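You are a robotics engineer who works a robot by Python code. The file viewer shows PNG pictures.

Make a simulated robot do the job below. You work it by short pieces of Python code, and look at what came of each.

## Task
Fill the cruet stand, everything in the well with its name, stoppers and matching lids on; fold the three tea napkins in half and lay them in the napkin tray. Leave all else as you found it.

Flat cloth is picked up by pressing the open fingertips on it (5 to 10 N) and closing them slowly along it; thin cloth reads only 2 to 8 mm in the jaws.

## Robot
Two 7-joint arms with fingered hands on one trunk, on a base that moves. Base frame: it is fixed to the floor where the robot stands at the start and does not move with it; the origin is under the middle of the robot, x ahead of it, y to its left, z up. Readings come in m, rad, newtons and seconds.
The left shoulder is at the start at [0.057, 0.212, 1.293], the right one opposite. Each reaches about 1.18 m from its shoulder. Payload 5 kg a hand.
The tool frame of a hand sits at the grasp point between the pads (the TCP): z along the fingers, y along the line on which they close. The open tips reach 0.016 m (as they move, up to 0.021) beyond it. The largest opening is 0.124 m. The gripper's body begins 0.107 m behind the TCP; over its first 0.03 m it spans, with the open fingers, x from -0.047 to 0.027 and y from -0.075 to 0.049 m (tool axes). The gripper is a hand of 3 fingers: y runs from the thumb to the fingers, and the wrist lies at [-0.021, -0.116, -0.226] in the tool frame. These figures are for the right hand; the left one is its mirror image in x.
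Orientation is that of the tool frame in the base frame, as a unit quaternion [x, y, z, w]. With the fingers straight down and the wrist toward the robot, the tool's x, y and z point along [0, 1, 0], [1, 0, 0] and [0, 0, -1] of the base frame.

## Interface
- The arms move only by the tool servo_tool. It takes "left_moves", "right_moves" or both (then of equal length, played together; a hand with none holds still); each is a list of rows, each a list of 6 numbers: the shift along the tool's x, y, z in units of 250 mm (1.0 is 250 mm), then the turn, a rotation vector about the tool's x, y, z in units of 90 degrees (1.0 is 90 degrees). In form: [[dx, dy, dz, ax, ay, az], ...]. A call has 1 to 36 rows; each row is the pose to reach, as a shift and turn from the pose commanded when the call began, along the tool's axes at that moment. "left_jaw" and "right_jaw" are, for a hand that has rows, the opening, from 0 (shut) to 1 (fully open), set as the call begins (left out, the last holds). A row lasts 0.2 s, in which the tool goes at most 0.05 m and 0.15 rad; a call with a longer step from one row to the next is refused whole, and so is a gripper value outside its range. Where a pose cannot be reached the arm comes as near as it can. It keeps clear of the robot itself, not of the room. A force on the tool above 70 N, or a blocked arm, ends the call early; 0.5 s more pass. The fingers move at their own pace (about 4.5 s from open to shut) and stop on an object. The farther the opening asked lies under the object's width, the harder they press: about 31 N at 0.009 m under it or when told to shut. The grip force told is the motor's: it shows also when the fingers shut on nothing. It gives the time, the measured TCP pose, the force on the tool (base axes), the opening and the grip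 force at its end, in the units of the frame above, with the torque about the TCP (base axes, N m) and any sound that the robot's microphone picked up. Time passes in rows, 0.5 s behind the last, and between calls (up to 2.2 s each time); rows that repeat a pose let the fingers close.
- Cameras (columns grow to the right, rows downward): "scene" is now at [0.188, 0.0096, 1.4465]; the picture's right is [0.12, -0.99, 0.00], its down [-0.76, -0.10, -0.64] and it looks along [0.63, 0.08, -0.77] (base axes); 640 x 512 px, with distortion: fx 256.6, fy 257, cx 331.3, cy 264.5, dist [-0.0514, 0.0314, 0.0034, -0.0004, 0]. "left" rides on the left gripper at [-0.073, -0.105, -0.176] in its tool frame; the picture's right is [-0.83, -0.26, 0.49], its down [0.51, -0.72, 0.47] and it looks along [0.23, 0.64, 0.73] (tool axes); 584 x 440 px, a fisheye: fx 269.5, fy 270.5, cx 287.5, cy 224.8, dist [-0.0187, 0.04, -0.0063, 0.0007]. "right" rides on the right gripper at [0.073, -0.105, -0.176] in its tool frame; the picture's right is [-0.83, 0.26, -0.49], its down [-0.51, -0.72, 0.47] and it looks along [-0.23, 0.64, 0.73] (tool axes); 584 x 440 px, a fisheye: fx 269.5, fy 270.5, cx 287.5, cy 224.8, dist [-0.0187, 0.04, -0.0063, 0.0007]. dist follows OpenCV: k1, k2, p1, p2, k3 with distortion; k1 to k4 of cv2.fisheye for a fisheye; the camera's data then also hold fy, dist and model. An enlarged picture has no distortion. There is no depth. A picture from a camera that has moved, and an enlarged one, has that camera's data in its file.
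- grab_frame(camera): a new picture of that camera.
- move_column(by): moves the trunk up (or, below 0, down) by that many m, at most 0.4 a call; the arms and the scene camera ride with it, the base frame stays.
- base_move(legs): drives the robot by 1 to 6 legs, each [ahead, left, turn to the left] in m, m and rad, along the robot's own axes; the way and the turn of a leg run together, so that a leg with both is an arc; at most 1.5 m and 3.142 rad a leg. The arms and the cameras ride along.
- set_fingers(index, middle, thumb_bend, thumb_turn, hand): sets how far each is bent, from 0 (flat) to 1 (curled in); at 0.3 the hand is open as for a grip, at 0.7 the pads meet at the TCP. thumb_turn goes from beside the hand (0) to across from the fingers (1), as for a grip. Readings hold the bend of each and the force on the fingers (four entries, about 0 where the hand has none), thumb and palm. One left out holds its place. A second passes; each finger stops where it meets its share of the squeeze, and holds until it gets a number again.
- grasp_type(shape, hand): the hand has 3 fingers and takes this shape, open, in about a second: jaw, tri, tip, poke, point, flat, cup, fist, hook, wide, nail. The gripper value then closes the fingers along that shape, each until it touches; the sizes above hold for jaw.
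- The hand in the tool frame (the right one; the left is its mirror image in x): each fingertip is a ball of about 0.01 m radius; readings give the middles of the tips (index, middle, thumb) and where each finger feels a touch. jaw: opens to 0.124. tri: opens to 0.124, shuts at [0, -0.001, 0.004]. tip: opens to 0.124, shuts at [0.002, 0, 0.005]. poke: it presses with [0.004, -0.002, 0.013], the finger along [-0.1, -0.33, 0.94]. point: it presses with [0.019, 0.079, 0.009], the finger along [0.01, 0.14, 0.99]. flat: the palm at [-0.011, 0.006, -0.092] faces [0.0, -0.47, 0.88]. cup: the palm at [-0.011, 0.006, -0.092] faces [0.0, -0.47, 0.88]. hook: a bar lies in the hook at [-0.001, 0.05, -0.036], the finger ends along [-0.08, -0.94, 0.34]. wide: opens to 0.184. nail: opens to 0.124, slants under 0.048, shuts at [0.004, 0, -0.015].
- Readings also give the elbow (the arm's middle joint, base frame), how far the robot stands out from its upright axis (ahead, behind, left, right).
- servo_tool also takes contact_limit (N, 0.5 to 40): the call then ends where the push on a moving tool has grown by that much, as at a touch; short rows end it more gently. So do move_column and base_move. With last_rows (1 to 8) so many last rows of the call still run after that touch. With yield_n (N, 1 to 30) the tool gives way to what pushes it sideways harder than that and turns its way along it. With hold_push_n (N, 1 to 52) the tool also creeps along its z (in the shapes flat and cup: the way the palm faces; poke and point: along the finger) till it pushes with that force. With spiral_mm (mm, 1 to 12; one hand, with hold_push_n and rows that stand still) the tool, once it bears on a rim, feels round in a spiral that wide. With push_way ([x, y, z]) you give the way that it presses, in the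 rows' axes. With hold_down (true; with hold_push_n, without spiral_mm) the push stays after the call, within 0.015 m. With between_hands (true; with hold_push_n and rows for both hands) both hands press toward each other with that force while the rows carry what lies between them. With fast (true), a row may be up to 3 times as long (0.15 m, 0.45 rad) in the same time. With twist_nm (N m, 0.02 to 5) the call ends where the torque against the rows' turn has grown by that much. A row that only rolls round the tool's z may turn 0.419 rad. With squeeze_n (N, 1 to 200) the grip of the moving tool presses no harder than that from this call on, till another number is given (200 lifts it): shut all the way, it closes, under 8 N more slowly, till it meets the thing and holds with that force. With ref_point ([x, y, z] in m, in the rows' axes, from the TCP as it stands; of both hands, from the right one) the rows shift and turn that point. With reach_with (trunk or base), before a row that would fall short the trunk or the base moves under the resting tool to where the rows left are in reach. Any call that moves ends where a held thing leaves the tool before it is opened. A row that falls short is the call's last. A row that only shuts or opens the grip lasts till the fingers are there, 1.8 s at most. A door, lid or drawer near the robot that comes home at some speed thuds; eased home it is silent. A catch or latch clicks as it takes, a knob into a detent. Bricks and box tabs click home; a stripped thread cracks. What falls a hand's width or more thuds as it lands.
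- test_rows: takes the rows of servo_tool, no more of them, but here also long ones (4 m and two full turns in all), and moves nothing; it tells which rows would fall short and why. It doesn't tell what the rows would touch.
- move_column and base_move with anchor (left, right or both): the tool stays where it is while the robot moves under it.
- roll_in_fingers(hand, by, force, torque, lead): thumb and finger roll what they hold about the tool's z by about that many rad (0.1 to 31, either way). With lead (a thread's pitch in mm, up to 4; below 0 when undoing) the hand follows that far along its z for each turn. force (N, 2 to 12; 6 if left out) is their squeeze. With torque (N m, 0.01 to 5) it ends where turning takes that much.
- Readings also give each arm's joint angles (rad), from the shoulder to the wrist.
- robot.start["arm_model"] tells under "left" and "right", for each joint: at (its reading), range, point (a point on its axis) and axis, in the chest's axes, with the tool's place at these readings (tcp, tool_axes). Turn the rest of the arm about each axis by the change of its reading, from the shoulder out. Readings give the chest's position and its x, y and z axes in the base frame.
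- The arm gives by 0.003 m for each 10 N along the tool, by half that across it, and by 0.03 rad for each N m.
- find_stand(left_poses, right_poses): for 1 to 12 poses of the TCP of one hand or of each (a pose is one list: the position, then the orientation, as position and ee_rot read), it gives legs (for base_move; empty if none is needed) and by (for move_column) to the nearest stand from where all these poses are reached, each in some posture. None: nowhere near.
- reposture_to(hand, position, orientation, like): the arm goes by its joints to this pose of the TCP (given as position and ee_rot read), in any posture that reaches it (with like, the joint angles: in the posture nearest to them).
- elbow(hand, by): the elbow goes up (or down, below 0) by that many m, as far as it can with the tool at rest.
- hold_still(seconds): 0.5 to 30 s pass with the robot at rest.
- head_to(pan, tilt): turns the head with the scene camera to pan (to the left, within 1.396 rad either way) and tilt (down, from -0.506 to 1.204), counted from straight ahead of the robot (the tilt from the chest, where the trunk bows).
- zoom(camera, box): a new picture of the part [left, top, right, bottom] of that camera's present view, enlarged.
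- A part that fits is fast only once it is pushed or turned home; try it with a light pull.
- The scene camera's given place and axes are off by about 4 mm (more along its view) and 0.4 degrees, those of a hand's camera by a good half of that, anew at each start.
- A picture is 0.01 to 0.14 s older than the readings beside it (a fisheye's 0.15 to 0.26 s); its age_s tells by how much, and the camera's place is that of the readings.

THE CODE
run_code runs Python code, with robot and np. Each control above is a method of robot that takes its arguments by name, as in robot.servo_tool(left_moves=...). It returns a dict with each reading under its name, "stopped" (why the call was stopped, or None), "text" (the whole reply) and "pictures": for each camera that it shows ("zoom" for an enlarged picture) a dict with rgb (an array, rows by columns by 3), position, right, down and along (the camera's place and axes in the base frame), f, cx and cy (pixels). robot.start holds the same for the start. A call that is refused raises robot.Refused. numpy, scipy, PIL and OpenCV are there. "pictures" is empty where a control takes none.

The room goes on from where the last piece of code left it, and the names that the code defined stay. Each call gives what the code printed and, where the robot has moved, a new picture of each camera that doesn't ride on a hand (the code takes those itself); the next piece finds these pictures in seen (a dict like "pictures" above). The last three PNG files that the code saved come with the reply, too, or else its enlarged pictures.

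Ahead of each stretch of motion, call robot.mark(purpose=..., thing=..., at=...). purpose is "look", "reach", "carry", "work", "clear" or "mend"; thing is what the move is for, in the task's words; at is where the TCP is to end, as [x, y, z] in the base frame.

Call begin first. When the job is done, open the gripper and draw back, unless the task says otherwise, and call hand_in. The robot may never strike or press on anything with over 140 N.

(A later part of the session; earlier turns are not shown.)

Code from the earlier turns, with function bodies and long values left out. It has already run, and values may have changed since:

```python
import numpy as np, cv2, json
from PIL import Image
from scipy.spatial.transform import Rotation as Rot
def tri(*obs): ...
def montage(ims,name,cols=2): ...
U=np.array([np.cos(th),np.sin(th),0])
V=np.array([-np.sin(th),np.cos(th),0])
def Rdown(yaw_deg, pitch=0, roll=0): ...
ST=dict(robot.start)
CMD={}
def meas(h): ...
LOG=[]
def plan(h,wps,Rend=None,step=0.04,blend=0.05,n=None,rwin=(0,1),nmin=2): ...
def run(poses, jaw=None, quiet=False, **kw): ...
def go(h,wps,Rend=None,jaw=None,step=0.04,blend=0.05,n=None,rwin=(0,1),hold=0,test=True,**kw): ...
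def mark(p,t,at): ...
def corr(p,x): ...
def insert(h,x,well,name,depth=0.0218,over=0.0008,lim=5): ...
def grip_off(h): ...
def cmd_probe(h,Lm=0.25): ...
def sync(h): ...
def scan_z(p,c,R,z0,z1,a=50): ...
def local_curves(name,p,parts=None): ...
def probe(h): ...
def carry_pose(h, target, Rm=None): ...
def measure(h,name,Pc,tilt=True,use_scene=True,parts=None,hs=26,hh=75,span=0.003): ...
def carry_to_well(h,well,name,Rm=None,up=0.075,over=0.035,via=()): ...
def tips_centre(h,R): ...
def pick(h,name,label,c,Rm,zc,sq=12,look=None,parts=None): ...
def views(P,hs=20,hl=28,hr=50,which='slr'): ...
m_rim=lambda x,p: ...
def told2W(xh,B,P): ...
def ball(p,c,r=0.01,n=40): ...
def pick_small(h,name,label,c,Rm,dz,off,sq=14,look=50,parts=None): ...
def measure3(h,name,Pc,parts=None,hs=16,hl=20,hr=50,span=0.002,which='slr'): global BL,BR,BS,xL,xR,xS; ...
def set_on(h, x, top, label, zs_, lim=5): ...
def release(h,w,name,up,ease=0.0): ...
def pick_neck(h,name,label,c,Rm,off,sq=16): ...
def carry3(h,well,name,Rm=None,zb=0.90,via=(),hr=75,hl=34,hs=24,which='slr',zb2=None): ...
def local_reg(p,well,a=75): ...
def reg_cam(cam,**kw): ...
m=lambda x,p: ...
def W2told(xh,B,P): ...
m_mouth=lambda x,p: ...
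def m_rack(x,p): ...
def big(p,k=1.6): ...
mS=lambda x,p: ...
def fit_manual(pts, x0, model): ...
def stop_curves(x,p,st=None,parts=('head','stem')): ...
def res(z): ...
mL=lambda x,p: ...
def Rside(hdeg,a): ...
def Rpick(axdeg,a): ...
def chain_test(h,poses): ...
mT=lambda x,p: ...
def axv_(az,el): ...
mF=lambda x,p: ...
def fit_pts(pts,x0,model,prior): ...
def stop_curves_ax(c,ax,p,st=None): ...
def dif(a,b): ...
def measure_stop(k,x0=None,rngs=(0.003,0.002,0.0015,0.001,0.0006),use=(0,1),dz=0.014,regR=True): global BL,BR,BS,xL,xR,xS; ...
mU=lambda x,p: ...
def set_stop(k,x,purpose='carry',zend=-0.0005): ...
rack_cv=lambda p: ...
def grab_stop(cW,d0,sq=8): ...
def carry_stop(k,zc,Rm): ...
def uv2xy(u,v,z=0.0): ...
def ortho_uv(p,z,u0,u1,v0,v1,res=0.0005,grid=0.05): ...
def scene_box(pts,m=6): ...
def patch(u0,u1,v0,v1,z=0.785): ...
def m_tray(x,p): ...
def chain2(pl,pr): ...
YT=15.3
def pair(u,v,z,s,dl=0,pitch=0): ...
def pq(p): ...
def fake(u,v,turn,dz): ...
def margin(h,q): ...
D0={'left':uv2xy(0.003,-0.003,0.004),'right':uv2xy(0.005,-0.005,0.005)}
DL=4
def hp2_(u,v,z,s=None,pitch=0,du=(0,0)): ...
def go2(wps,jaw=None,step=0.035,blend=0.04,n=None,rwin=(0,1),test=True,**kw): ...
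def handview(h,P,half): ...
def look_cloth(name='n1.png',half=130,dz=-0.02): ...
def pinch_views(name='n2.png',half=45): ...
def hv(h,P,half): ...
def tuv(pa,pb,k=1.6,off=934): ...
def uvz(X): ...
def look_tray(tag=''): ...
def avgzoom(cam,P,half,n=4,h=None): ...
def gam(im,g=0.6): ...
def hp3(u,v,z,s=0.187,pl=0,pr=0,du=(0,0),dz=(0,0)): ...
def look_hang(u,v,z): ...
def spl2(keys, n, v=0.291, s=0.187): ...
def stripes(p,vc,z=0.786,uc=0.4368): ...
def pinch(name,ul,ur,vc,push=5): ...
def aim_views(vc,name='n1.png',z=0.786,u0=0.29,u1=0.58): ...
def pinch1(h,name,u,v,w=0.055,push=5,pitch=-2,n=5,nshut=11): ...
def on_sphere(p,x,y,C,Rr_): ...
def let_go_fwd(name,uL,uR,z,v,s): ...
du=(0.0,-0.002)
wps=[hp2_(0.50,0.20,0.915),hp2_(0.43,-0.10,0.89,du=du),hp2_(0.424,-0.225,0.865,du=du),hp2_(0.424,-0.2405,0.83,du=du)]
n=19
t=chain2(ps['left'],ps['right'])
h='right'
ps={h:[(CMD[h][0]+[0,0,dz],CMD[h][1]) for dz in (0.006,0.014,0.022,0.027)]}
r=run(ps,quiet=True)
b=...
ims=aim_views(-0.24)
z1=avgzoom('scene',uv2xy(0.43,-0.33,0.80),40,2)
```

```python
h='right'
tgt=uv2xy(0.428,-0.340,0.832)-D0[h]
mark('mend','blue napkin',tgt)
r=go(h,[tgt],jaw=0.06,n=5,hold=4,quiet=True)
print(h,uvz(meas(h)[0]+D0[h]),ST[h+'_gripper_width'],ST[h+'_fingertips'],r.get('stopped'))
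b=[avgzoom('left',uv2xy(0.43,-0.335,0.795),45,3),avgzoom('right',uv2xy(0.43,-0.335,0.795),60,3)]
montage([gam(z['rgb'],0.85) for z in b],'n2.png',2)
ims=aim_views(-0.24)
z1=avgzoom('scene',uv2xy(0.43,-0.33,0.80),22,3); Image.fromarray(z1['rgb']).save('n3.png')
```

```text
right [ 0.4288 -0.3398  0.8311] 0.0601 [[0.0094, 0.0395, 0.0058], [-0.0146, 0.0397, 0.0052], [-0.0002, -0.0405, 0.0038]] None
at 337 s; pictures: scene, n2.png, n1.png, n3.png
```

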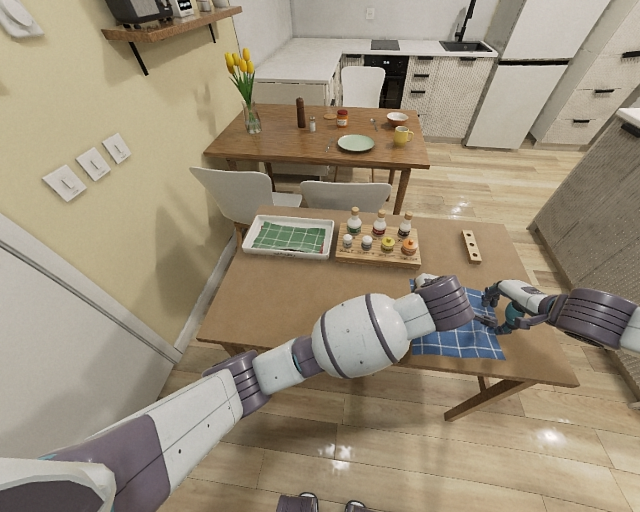

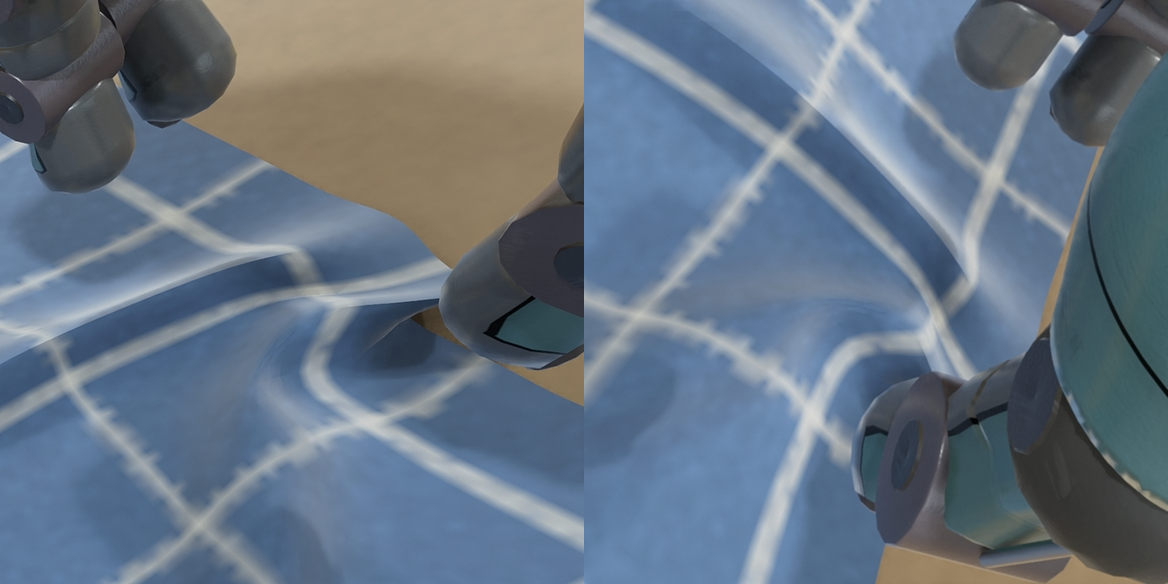

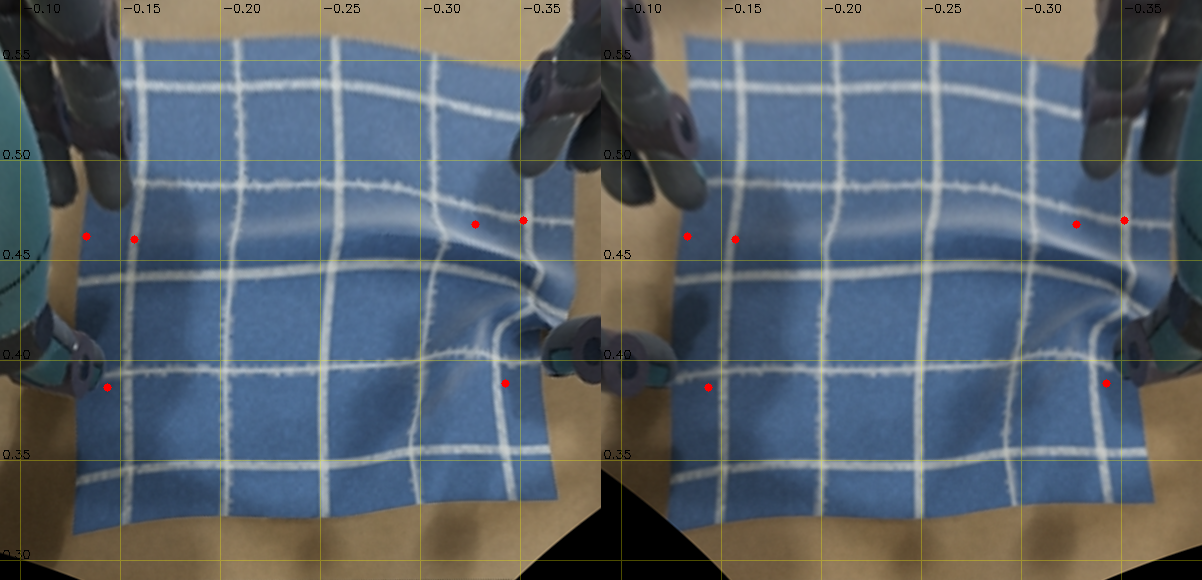

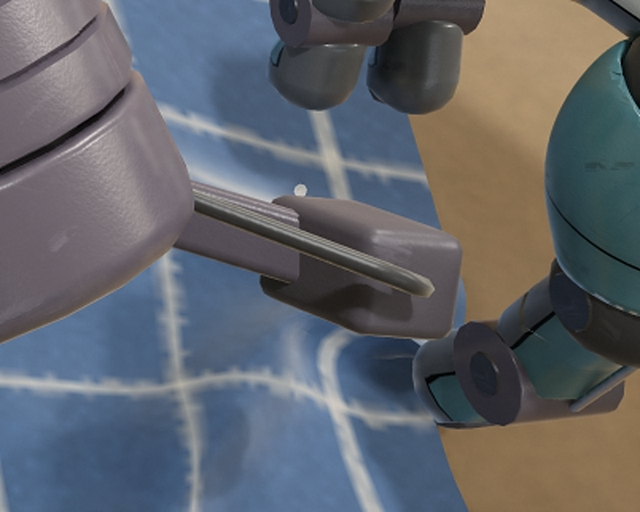

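```python
import re,json
for t in LOG[-32:]:
    d={}
    for l in t.split('\n'):
        if ':' in l:
            k,v=l.split(':',1); d[k]=v.strip()
    for h in ('left','right'):
        if h+'_wrist_force' in d:
            F=np.array(json.loads(d[h+'_wrist_force'])); T=np.array(json.loads(d[h+'_ft_torque'])); P=np.array(json.loads(d[h+'_position']))
            if P[2]<0.835 and P@U<0.5:
                Rm=Rot.from_quat(json.loads(d[h+'_ee_rot'])).as_matrix()
                print(d['time'],h,'z',P[2],'pitch %.1f'%np.degrees(-np.arcsin(Rm[:,2]@U)),'Fz',F[2],'Fu %.1f'%(F@U),'Tv %.2f Tu %.2f'%(T@V,T@U),'w',d[h+'_gripper_width'],d[h+'_finger forces'])
```

```text
219.9 left z 0.8001 pitch 0.0 Fz 0.3 Fu 0.5 Tv 0.08 Tu 0.02 w 0.041 [0.1, 0.0, 0.0, 0.0, 0.0, 0.1]
221.1 left z 0.7953 pitch 0.0 Fz 2.4 Fu 0.2 Tv 0.01 Tu -0.03 w 0.0414 [0.1, 0.0, 0.0, 0.0, 1.3, 0.0]
225.2 left z 0.7956 pitch 0.1 Fz 4.2 Fu -0.5 Tv 0.16 Tu -0.07 w 0.0 [0.0, 0.0, 0.0, 0.1, 2.8, 0.1]
286.6 left z 0.8308 pitch -0.1 Fz 0.0 Fu 0.4 Tv 0.05 Tu 0.02 w 0.0407 [0.0, 0.0, 0.1, 0.0, 0.0, 0.0]
286.6 right z 0.8298 pitch 0.1 Fz -0.1 Fu 0.1 Tv 0.02 Tu -0.03 w 0.0385 [0.1, 0.1, 0.0, 0.0, 0.0, 0.0]
287.8 left z 0.7999 pitch -0.1 Fz 0.1 Fu 0.6 Tv 0.06 Tu 0.03 w 0.0407 [0.1, 0.0, 0.0, 0.1, 0.2, 0.0]
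287.8 right z 0.7993 pitch 0.1 Fz 0.0 Fu 0.1 Tv 0.02 Tu -0.01 w 0.0385 [0.1, 0.0, 0.1, 0.0, 0.1, 0.0]
289.3 left z 0.7972 pitch -0.1 Fz 6.2 Fu 1.0 Tv 0.19 Tu -0.10 w 0.0374 [0.6, 0.0, 0.1, 0.0, 1.6, 0.0]
289.3 right z 0.794 pitch 0.1 Fz 7.0 Fu 0.3 Tv 0.13 Tu 0.01 w 0.04 [0.0, 0.0, 0.0, 0.0, 0.0, 0.0]
293.3 left z 0.7964 pitch -0.1 Fz 6.9 Fu -2.3 Tv 0.16 Tu -0.05 w 0.0 [0.0, 0.1, 0.0, 0.0, 0.1, 0.1]
293.3 right z 0.7951 pitch -0.1 Fz 3.6 Fu -0.3 Tv -0.01 Tu 0.01 w 0.0 [0.0, 0.0, 0.0, 0.0, 0.0, 0.1]
294.6 left z 0.8182 pitch -0.1 Fz 0.1 Fu 0.2 Tv 0.01 Tu -0.09 w 0.049 [0.0, 0.0, 0.0, 0.0, 0.0, 0.0]
294.6 right z 0.8169 pitch 0.1 Fz 0.2 Fu -0.1 Tv -0.00 Tu 0.01 w 0.0 [0.0, 0.1, 0.1, 0.0, 0.1, 0.1]
295.8 left z 0.8181 pitch -0.1 Fz -0.2 Fu 0.4 Tv 0.04 Tu -0.09 w 0.049 [0.1, 0.0, 0.1, 0.0, 0.1, 0.0]
297.2 left z 0.7992 pitch -1.7 Fz 0.2 Fu 0.2 Tv 0.03 Tu 0.01 w 0.0536 [0.0, 0.1, 0.0, 0.0, 0.0, 0.0]
298.4 left z 0.7977 pitch -1.4 Fz 6.1 Fu 1.1 Tv 0.33 Tu 0.01 w 0.054 [0.0, 0.1, 0.0, 0.0, 0.9, 0.1]
303.2 left z 0.7969 pitch -1.9 Fz 5.2 Fu -1.9 Tv 0.16 Tu 0.00 w 0.0 [0.1, 0.1, 0.0, 0.0, 3.4, 0.0]
326.5 left z 0.8256 pitch -0.2 Fz -0.4 Fu 0.3 Tv -0.00 Tu -0.02 w 0.0536 [0.1, 0.1, 0.1, 0.1, 0.1, 0.0]
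326.5 right z 0.8253 pitch 0.0 Fz 0.0 Fu 0.2 Tv 0.02 Tu 0.03 w 0.0493 [0.0, 0.0, 0.0, 0.1, 0.1, 0.0]
327.7 left z 0.8256 pitch -0.1 Fz -0.3 Fu 0.7 Tv 0.07 Tu -0.01 w 0.0536 [0.0, 0.0, 0.0, 0.0, 0.0, 0.1]
327.7 right z 0.7996 pitch -0.9 Fz 0.2 Fu -0.2 Tv -0.00 Tu -0.02 w 0.0493 [0.0, 0.0, 0.1, 0.1, 0.0, 0.0]
329.0 left z 0.8256 pitch -0.2 Fz -0.2 Fu 0.6 Tv 0.07 Tu -0.00 w 0.0536 [0.1, 0.0, 0.0, 0.0, 0.0, 0.1]
329.0 right z 0.7939 pitch -0.6 Fz 7.6 Fu 0.2 Tv 0.28 Tu 0.00 w 0.0497 [0.0, 0.0, 0.0, 0.0, 8.0, 0.1]
333.8 left z 0.8256 pitch -0.1 Fz -0.2 Fu 0.7 Tv 0.08 Tu -0.06 w 0.0536 [0.0, 0.0, 0.0, 0.1, 0.0, 0.1]
333.8 right z 0.7931 pitch -0.9 Fz 4.6 Fu 0.1 Tv 0.06 Tu -0.00 w 0.0 [0.0, 0.0, 0.1, 0.0, 0.0, 0.0]
335.1 left z 0.8255 pitch -0.1 Fz -0.4 Fu 0.5 Tv 0.03 Tu -0.00 w 0.0536 [0.0, 0.0, 0.0, 0.0, 0.0, 0.1]
335.1 right z 0.8178 pitch -0.9 Fz -0.6 Fu 0.2 Tv -0.03 Tu 0.06 w 0.0 [0.0, 0.1, 0.0, 0.1, 0.0, 0.0]
337.0 left z 0.8254 pitch -0.1 Fz -0.3 Fu 0.7 Tv 0.06 Tu -0.03 w 0.0536 [0.0, 0.1, 0.1, 0.0, 0.1, 0.1]
337.0 right z 0.8261 pitch -0.9 Fz -0.3 Fu -0.1 Tv -0.04 Tu -0.01 w 0.0601 [0.1, 0.0, 0.0, 0.0, 0.0, 0.1]
at 337 s; pictures: none, as the robot has not moved
```

```python
pinch1('right','blue napkin',0.430,-0.341,w=0.056,push=6,pitch=1.0,n=4,nshut=11)
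for t in LOG[-2:]: print([l for l in t.split('\n') if l.startswith('right_ft') or l.startswith('right_wrist')])
b=[avgzoom('left',meas('right')[0]+D0['right']+[0,0,0.005],50,2),avgzoom('right',meas('right')[0]+D0['right']+[0,0,0],70,2)]
montage([gam(z['rgb'],0.75) for z in b],'n2.png',2)
ims=aim_views(-0.24)
```

```text
right pressed [ 0.4307 -0.3414  0.7988] [0.0, 0.1, 7.7] [0.9, 0.0, 0.0, 0.1, 0.0, 0.0] [[0.0084, 0.0375, 0.005], [-0.0151, 0.0382, 0.0045], [0.0001, -0.0392, 0.0041]] None
right shut [ 0.432  -0.3407  0.7978] [2.9, 0.4, 6.6] 0.005 19.9 [[0.009, 0.0128, 0.0035], [-0.0144, 0.0021, 0.0038], [0.003, -0.0052, 0.0003]] [0.0192 0.0192] None
['right_wrist_force: [0.0, 0.1, 7.7]', 'right_ft_torque: [0.09, -0.09, 0.03]']
['right_wrist_force: [2.9, 0.4, 6.6]', 'right_ft_torque: [-0.03, -0.04, 0.04]']
at 345 s; pictures: scene, n2.png, n1.png
```

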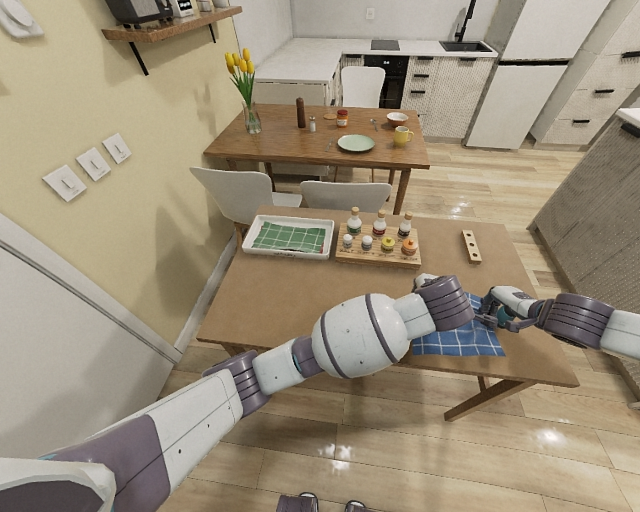

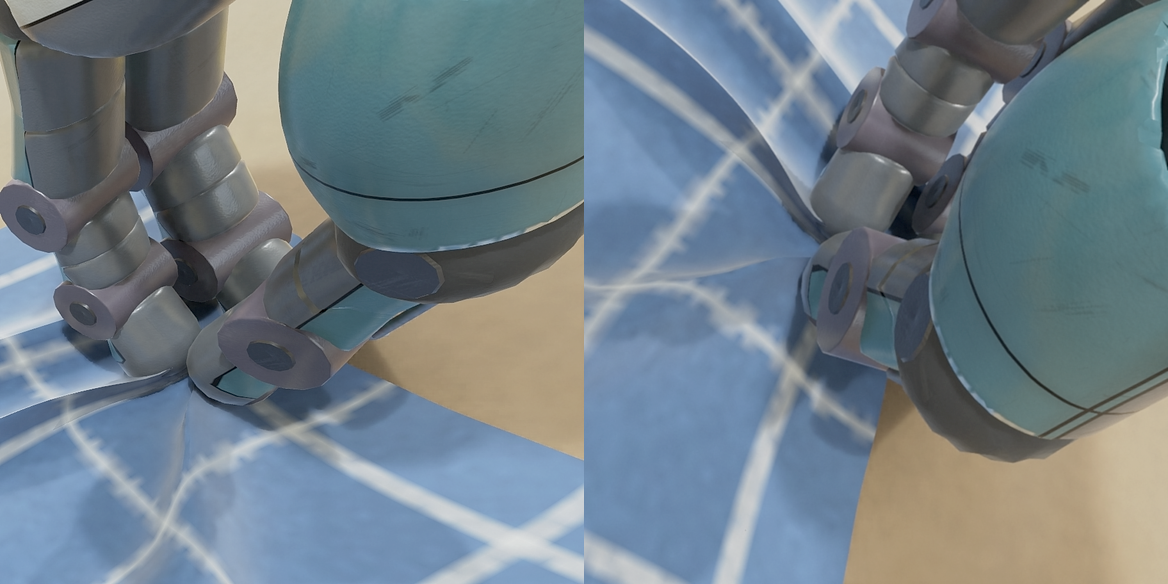

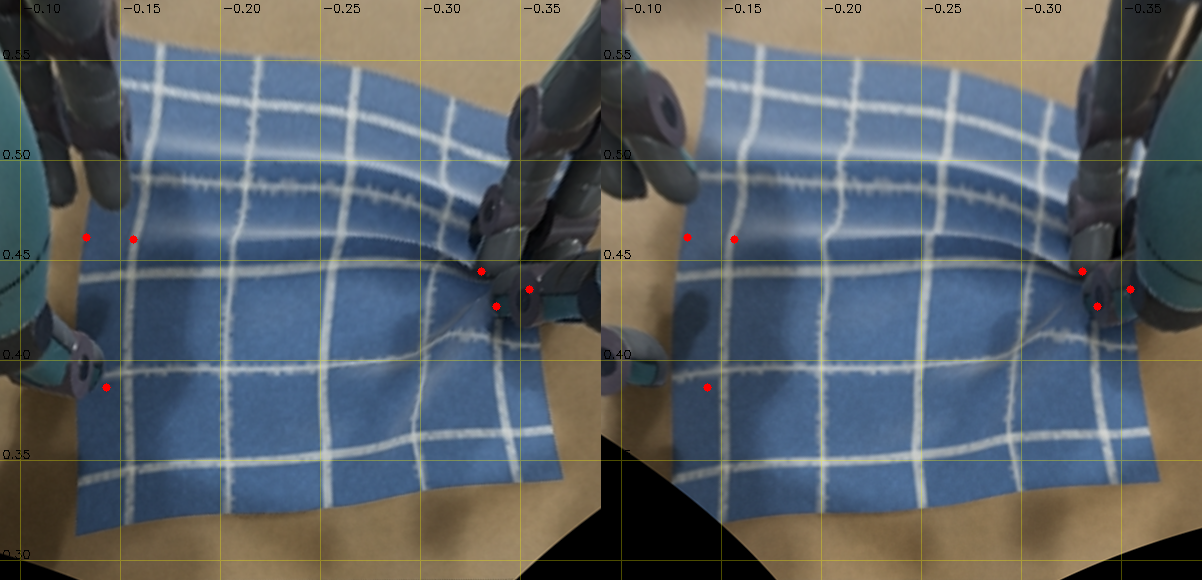

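```python
h='right'
tgt=uv2xy(0.432,-0.332,0.862)-D0[h]; mid=uv2xy(0.432,-0.3405,0.82)-D0[h]
mark('work','blue napkin',tgt)
r=go(h,[mid,tgt],Rdown(YT+DL,0),n=7,blend=0.02,quiet=True)
print(h,uvz(meas(h)[0]+D0[h]),ST[h+'_wrist_force'],ST[h+'_gripper_width'],ST[h+'_grasp_force'],ST[h+'_fingertips'],r.get('stopped'))
ims=aim_views(-0.24)
b=[avgzoom('left',meas('right')[0]+D0['right']+[0,0,-0.03],70,2),avgzoom('right',meas('left')[0]+D0['left']+[0.01,-0.02,-0.035],70,2)]
montage([gam(z['rgb'],0.85) for z in b],'n2.png',2)
montage(ims,'n3.png',2)
```

```text
right [ 0.4317 -0.3319  0.8621] [0.2, 0.0, -0.4] 0.0018 19.5 [[0.0073, 0.0133, 0.0039], [-0.0148, -0.0004, 0.0025], [0.0031, -0.0059, 0.0008]] None
at 346 s; pictures: scene, n1.png, n2.png, n3.png
```

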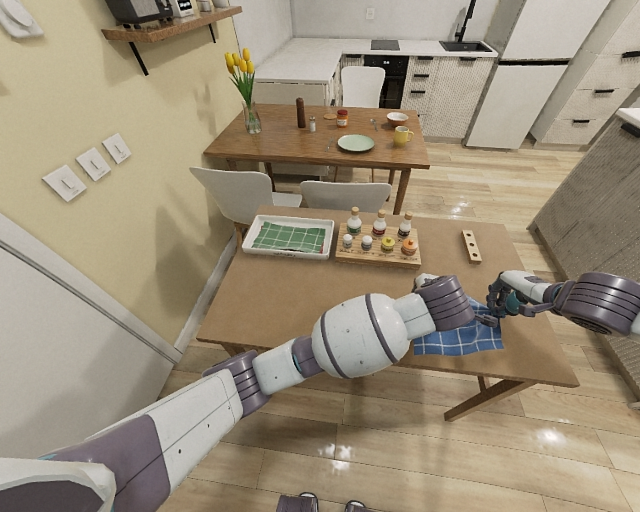

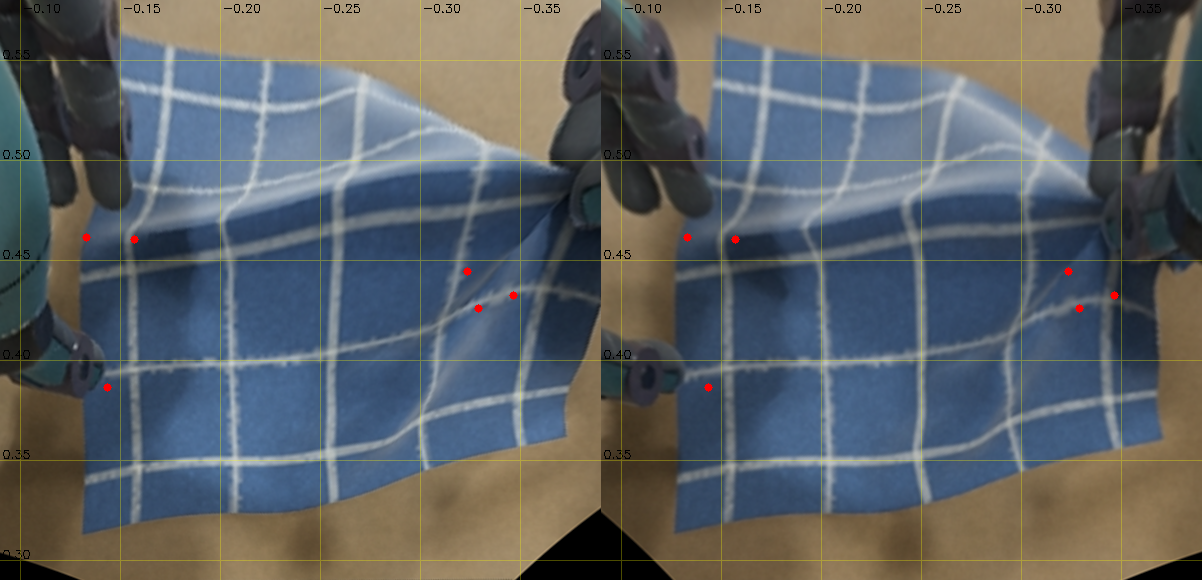

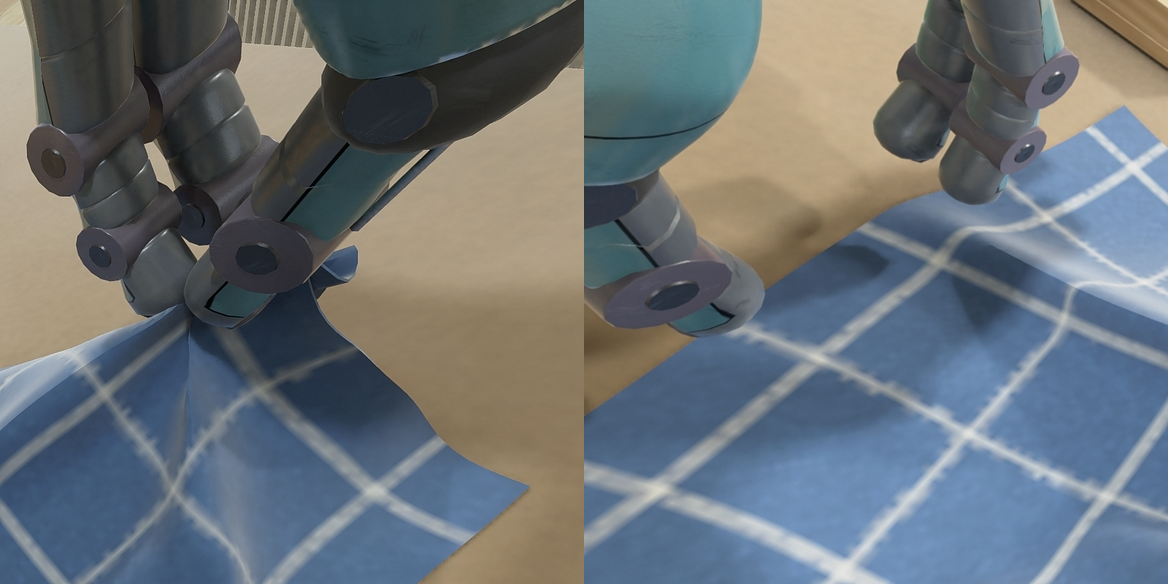

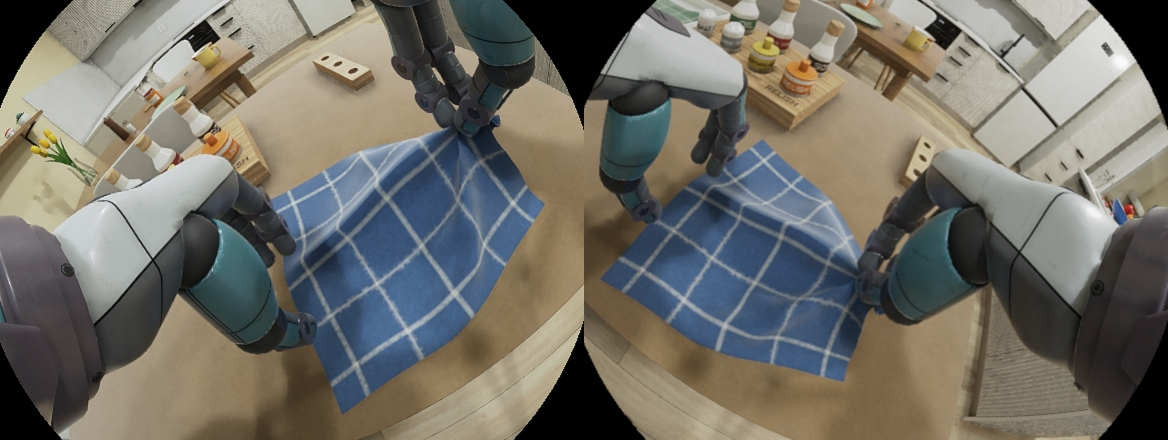

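```python
pinch1('left','blue napkin',0.456,-0.1605,w=0.053,push=5,pitch=0.3,n=6,nshut=11)
pinch_views('n2.png')
ims=[robot.grab_frame(camera=h)['pictures'][h] for h in ('left','right')]; montage(ims,'n1.png',2)
```

```text
left pressed [ 0.4567 -0.1604  0.8024] [0.9, 0.5, 5.7] [0.9, 0.0, 0.0, 0.1, 0.1, 0.1] [[-0.0079, 0.0371, 0.0051], [0.0158, 0.0353, 0.0051], [0.0004, -0.037, 0.0031]] None
left shut [ 0.4555 -0.1611  0.8038] [-0.8, -0.2, 4.9] 0.0 19.5 [[-0.0085, 0.0073, 0.0059], [0.0158, 0.0033, 0.0058], [-0.0003, -0.0089, 0.0049]] [0.0182 0.0202] None
at 355 s; pictures: scene, n2.png, n1.png
```

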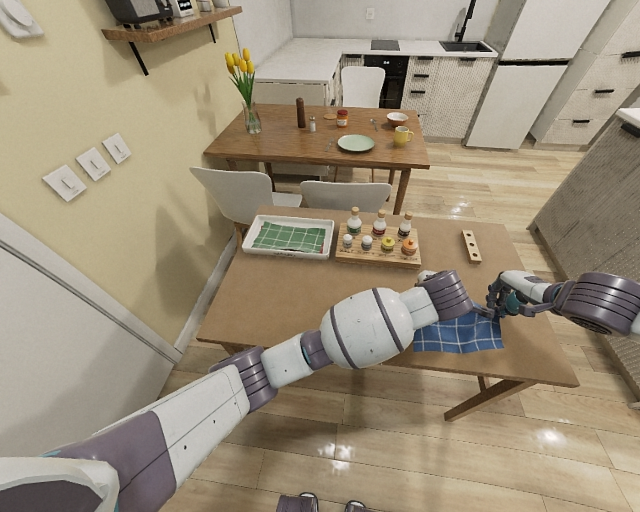

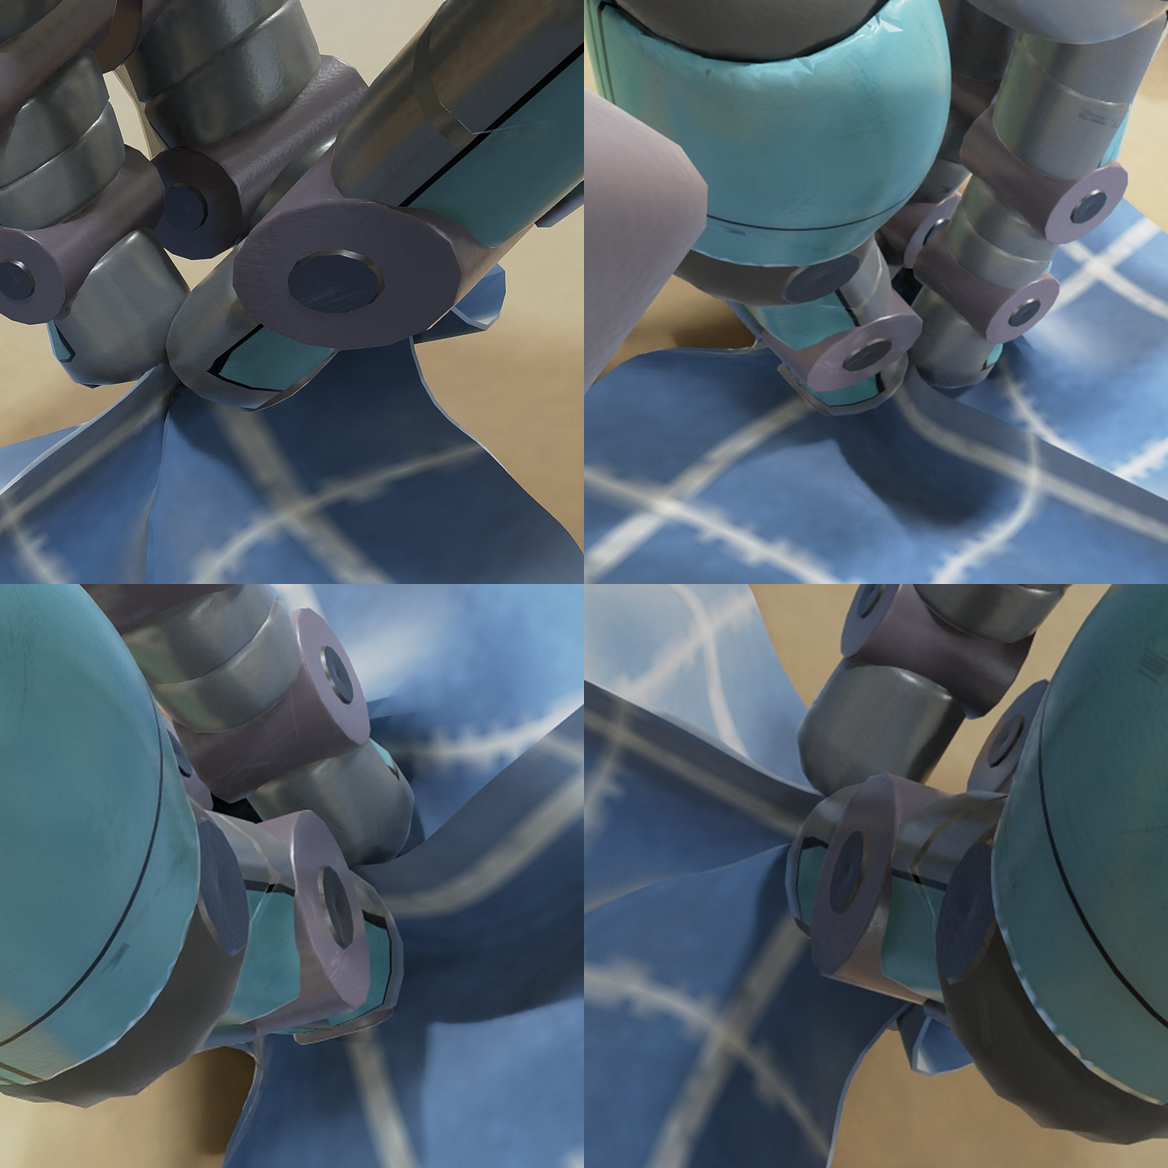

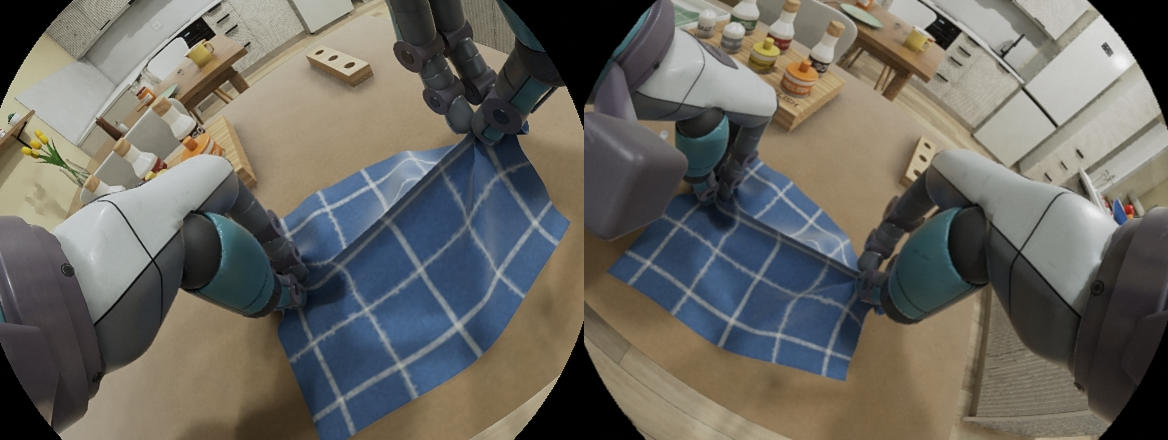

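```python
tgt=uv2xy(0.437,-0.1475,0.863)-D0['left']
mark('work','blue napkin',tgt)
mid=uv2xy(0.452,-0.155,0.825)-D0['left']
r=go('left',[mid,tgt],Rdown(YT-DL,0),n=7,blend=0.02,quiet=True)
for h in ('left','right'): print(h,uvz(meas(h)[0]+D0[h]),ST[h+'_wrist_force'],ST[h+'_gripper_width'],ST[h+'_grasp_force'],ST[h+'_fingertips'],r.get('stopped'))
pinch_views('n2.png',55)
ims=[robot.grab_frame(camera=h)['pictures'][h] for h in ('left','right')]; montage(ims,'n1.png',2)
```

```text
left [ 0.4372 -0.1484  0.8632] [1.0, -0.5, -0.2] 0.0 20.0 [[-0.0085, 0.0073, 0.0059], [0.0158, 0.0033, 0.0058], [-0.0003, -0.0089, 0.0049]] None
right [ 0.4318 -0.3317  0.8619] [0.0, 0.7, -0.1] 0.0022 20.1 [[0.0073, 0.0133, 0.0039], [-0.0148, -0.0004, 0.0025], [0.0028, -0.0048, 0.0009]] None
at 357 s; pictures: scene, n2.png, n1.png
```

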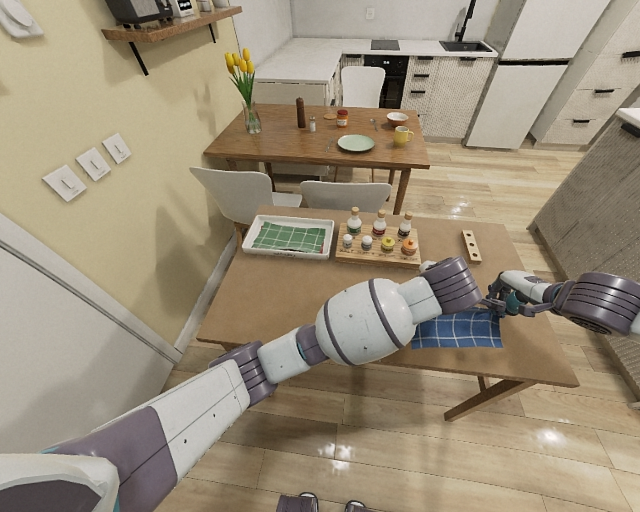

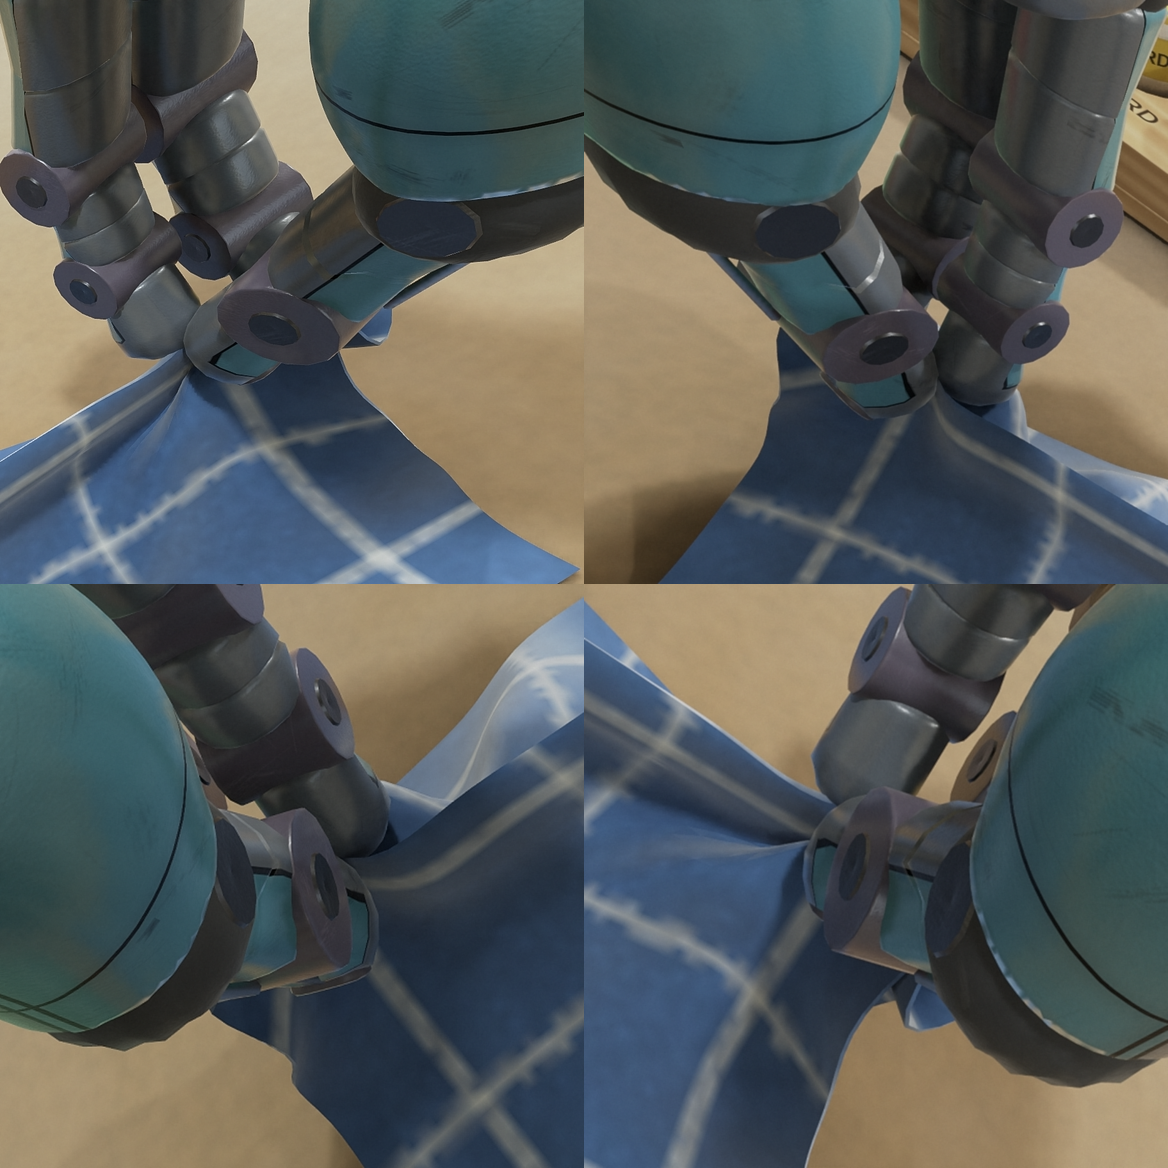

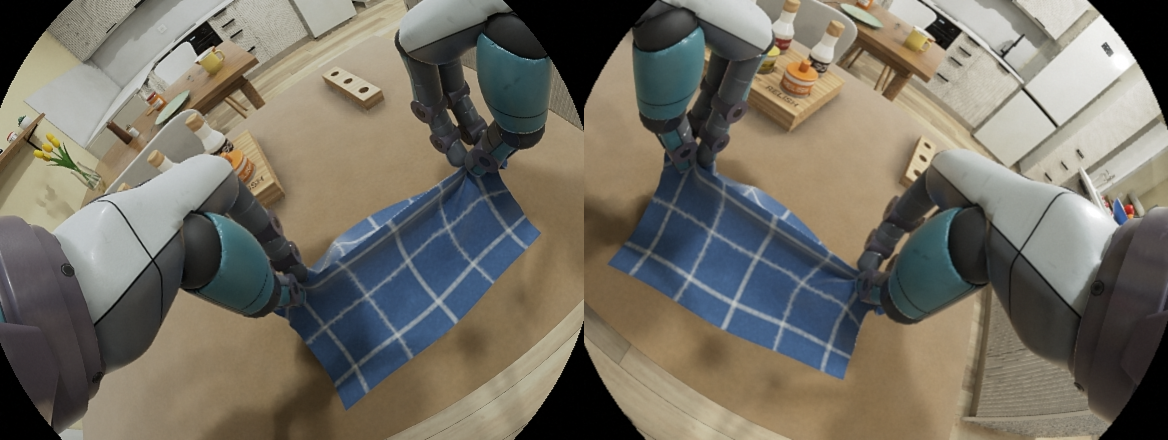

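```python
probe('left'); probe('right')
du=(0.0025,-0.0025); S=0.183
wps=[hp2_(0.434,-0.24,0.95,s=S,du=du),hp2_(0.44,0.20,0.962,s=S,du=du),hp2_(0.51,0.289,0.96,s=S,du=du)]
mark('carry','blue napkin',wps[-1]['right'][0])
r=go2(wps,n=24,blend=0.05,quiet=True)
for h in ('left','right'): print(h,uvz(meas(h)[0]+D0[h]),ST[h+'_wrist_force'],ST[h+'_gripper_width'],ST[h+'_grasp_force'],ST[h+'_fingertips'],r.get('stopped'))
ims,ps_=look_hang(0.53,0.29,0.955)
c=uv2xy(0.5,0.29,0.89)
a=[hv(h,c,120) for h in ('left','right')]
montage(a,'n2.png',2)
```

```text
left [0.5134 0.3801 0.9603] [0.5, 0.1, -0.2] 0.0 20.1 [[-0.0085, 0.0073, 0.0059], [0.0158, 0.0033, 0.0058], [0.0012, -0.0094, 0.0045]] None
right [0.5079 0.1967 0.9597] [0.3, -0.1, -0.2] 0.0022 20.0 [[0.0073, 0.0133, 0.0039], [-0.0148, -0.0004, 0.0025], [0.0034, -0.0047, 0.0012]] None
at 363 s; pictures: scene, n1.png, n3.png, n2.png
```

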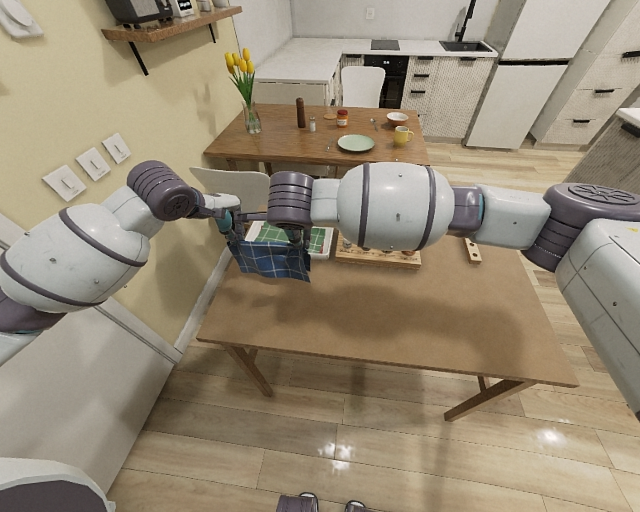

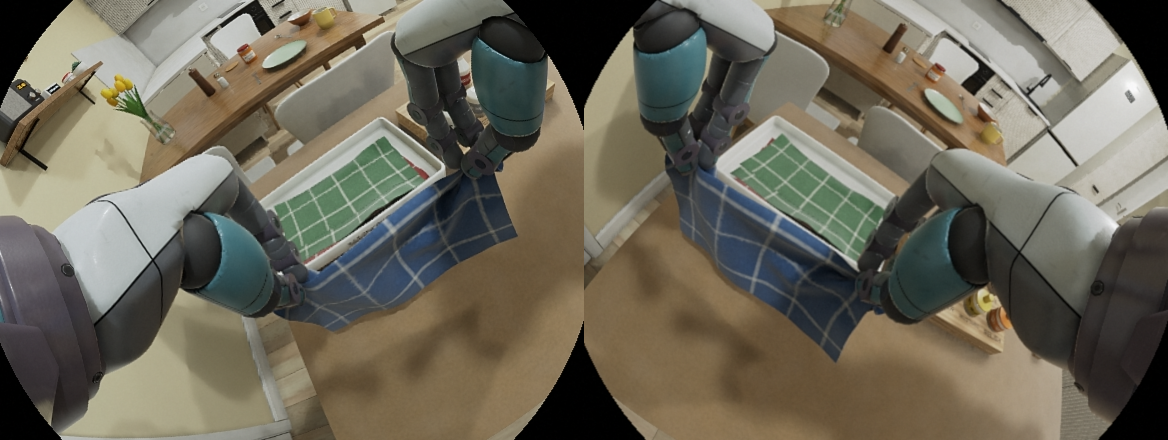

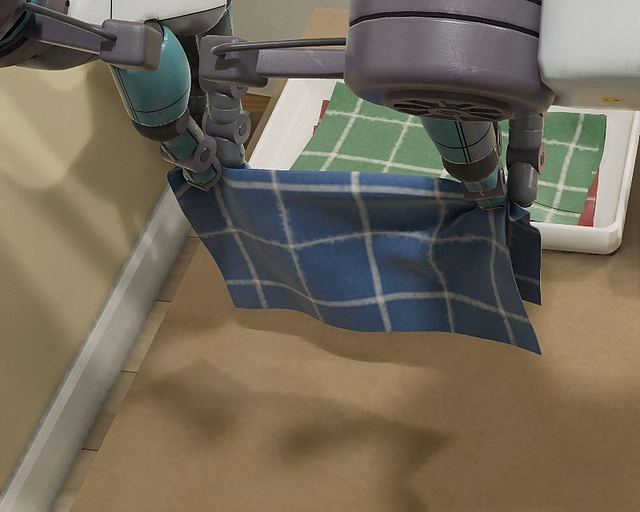

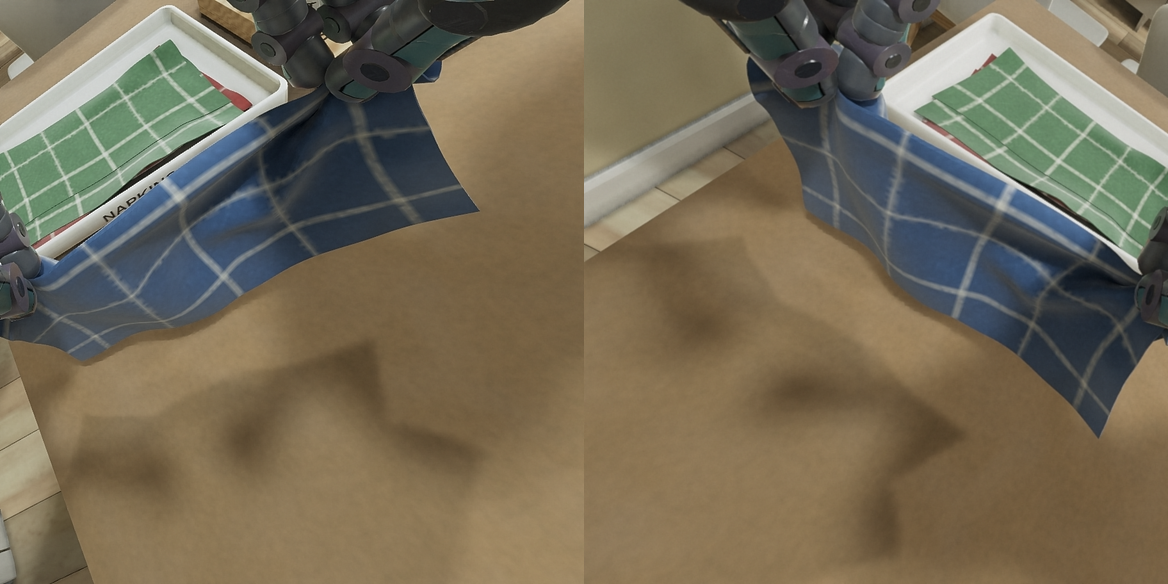

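```python
X,e=tri((ps_,236,308),(a[0],84,361),(a[1],222,211)); print('near BL',uvz(X),e)
X,e=tri((ps_,542,354),(a[0],479,211),(a[1],515,437)); print('near BR',uvz(X),e)
X,e=tri((ps_,388,332),(a[0],243,294),(a[1],371,318)); print('near BM',uvz(X),e)
X,e=tri((ps_,356,187),(a[0],177,196),(a[1],420,202)); print('mid stripe',uvz(X),e)
print(on_sphere(ps_,541,305,uv2xy(0.512,0.172,0.955),0.10),on_sphere(ps_,541,305,uv2xy(0.512,0.172,0.955),0.115))
z1=avgzoom('scene',uv2xy(0.5,0.185,0.905),24,3); z2=avgzoom('scene',uv2xy(0.51,0.39,0.90),26,3)
montage([gam(z2['rgb'],0.6),gam(z1['rgb'],0.55)],'n3.png',2)
```

```text
near BL [0.5034 0.4001 0.8091] [0.0003, 0.0007, 0.0005]
near BR [0.4565 0.166  0.8596] [0.0014, 0.0011, 0.0018]
near BM [0.4846 0.279  0.8273] [0.0018, 0.0006, 0.0012]
mid stripe [0.5098 0.2871 0.9423] [0.0011, 0.0008, 0.0018]
[array([0.4142, 0.1537, 0.9645]), array([0.4969, 0.1751, 0.8562])] [array([0.4019, 0.1505, 0.9805]), array([0.5091, 0.1783, 0.8402])]
at 363 s; pictures: n3.png
```

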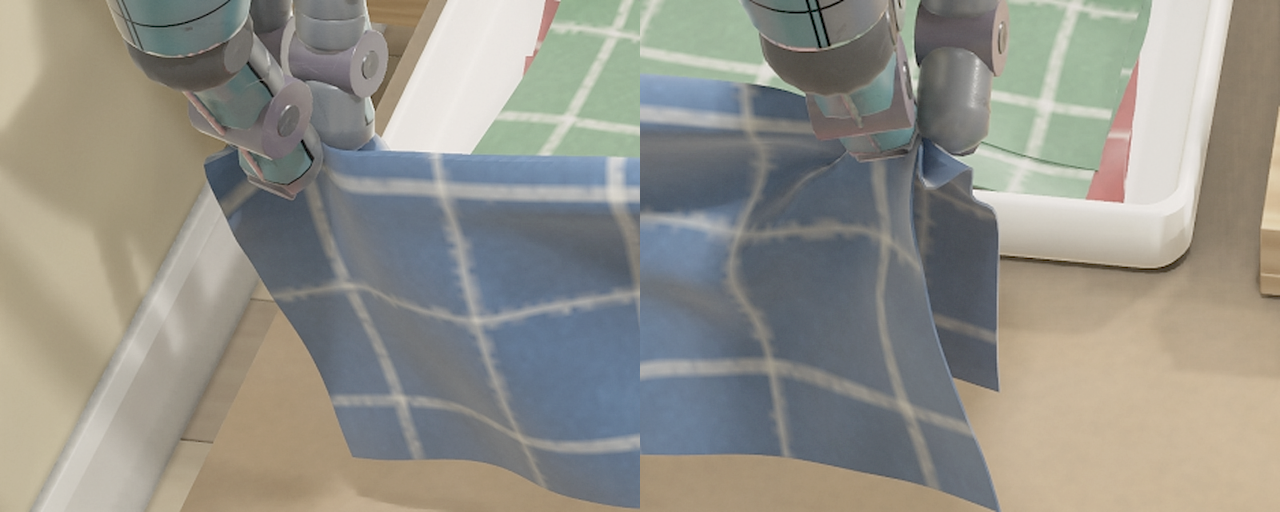

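```python
b=[avgzoom(h,uv2xy(0.69,0.29,0.80),75,3) for h in ('left','right')]
montage([z['rgb'] for z in b],'n2.png',2)
# stereo height map of the stack from the two hand cameras
res=0.001; zs=np.arange(0.786,0.835,0.002); cost=[]
for z in zs:
    A,B=[cv2.GaussianBlur(cv2.cvtColor(ortho_uv(p,z,0.60,0.79,0.15,0.43,res=res,grid=0),cv2.COLOR_RGB2GRAY).astype(np.float32),(0,0),0.8) for p in b]
    f=lambda I:(I-cv2.GaussianBlur(I,(0,0),6))
    A,B=f(A),f(B); g=lambda I:cv2.GaussianBlur(I,(0,0),7)
    cost.append(g(A*B)/np.sqrt(g(A*A)*g(B*B)+1e-3))
cost=np.array(cost); H=zs[cost.argmax(0)]; Q=cost.max(0)
for u in (0.75,0.725,0.70,0.675,0.65,0.635):
    print(u,[('%.3f(%.1f)'%(H[int((0.79-u)/res),int((0.43-v)/res)],Q[int((0.79-u)/res),int((0.43-v)/res)])) for v in (0.385,0.338,0.29,0.243,0.195)])
keys=[(0.5125,0.96,0,0.5075,0.96,0),(0.60,0.985,-3,0.595,0.985,-8),(0.78,0.985,-10,0.78,0.975,-22),(0.825,0.955,-12,0.835,0.935,-28),(0.81,0.925,-12,0.82,0.90,-28),(0.765,0.908,-10,0.77,0.888,-26),(0.71,0.885,-5,0.715,0.872,-22),(0.662,0.85,0,0.675,0.845,-16)]
ps=spl2(keys,27,v=0.289,s=0.183)
print(chain2(ps['left'],ps['right']))
```

```text
0.75 ['0.834(0.6)', '0.820(0.9)', '0.820(1.0)', '0.818(1.0)', '0.814(0.9)']
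0.725 ['0.824(0.2)', '0.834(0.8)', '0.834(0.9)', '0.834(0.8)', '0.834(0.8)']
0.7 ['0.824(0.2)', '0.834(0.4)', '0.820(0.3)', '0.818(0.4)', '0.834(0.3)']
0.675 ['0.786(0.5)', '0.786(0.4)', '0.786(0.5)', '0.786(0.5)', '0.786(0.3)']
0.65 ['0.786(0.7)', '0.786(0.6)', '0.786(0.8)', '0.786(0.8)', '0.786(0.5)']
0.635 ['0.786(0.7)', '0.788(0.7)', '0.794(0.9)', '0.790(0.9)', '0.786(0.8)']
['every row is in reach']
at 363 s; pictures: scene, n2.png
```

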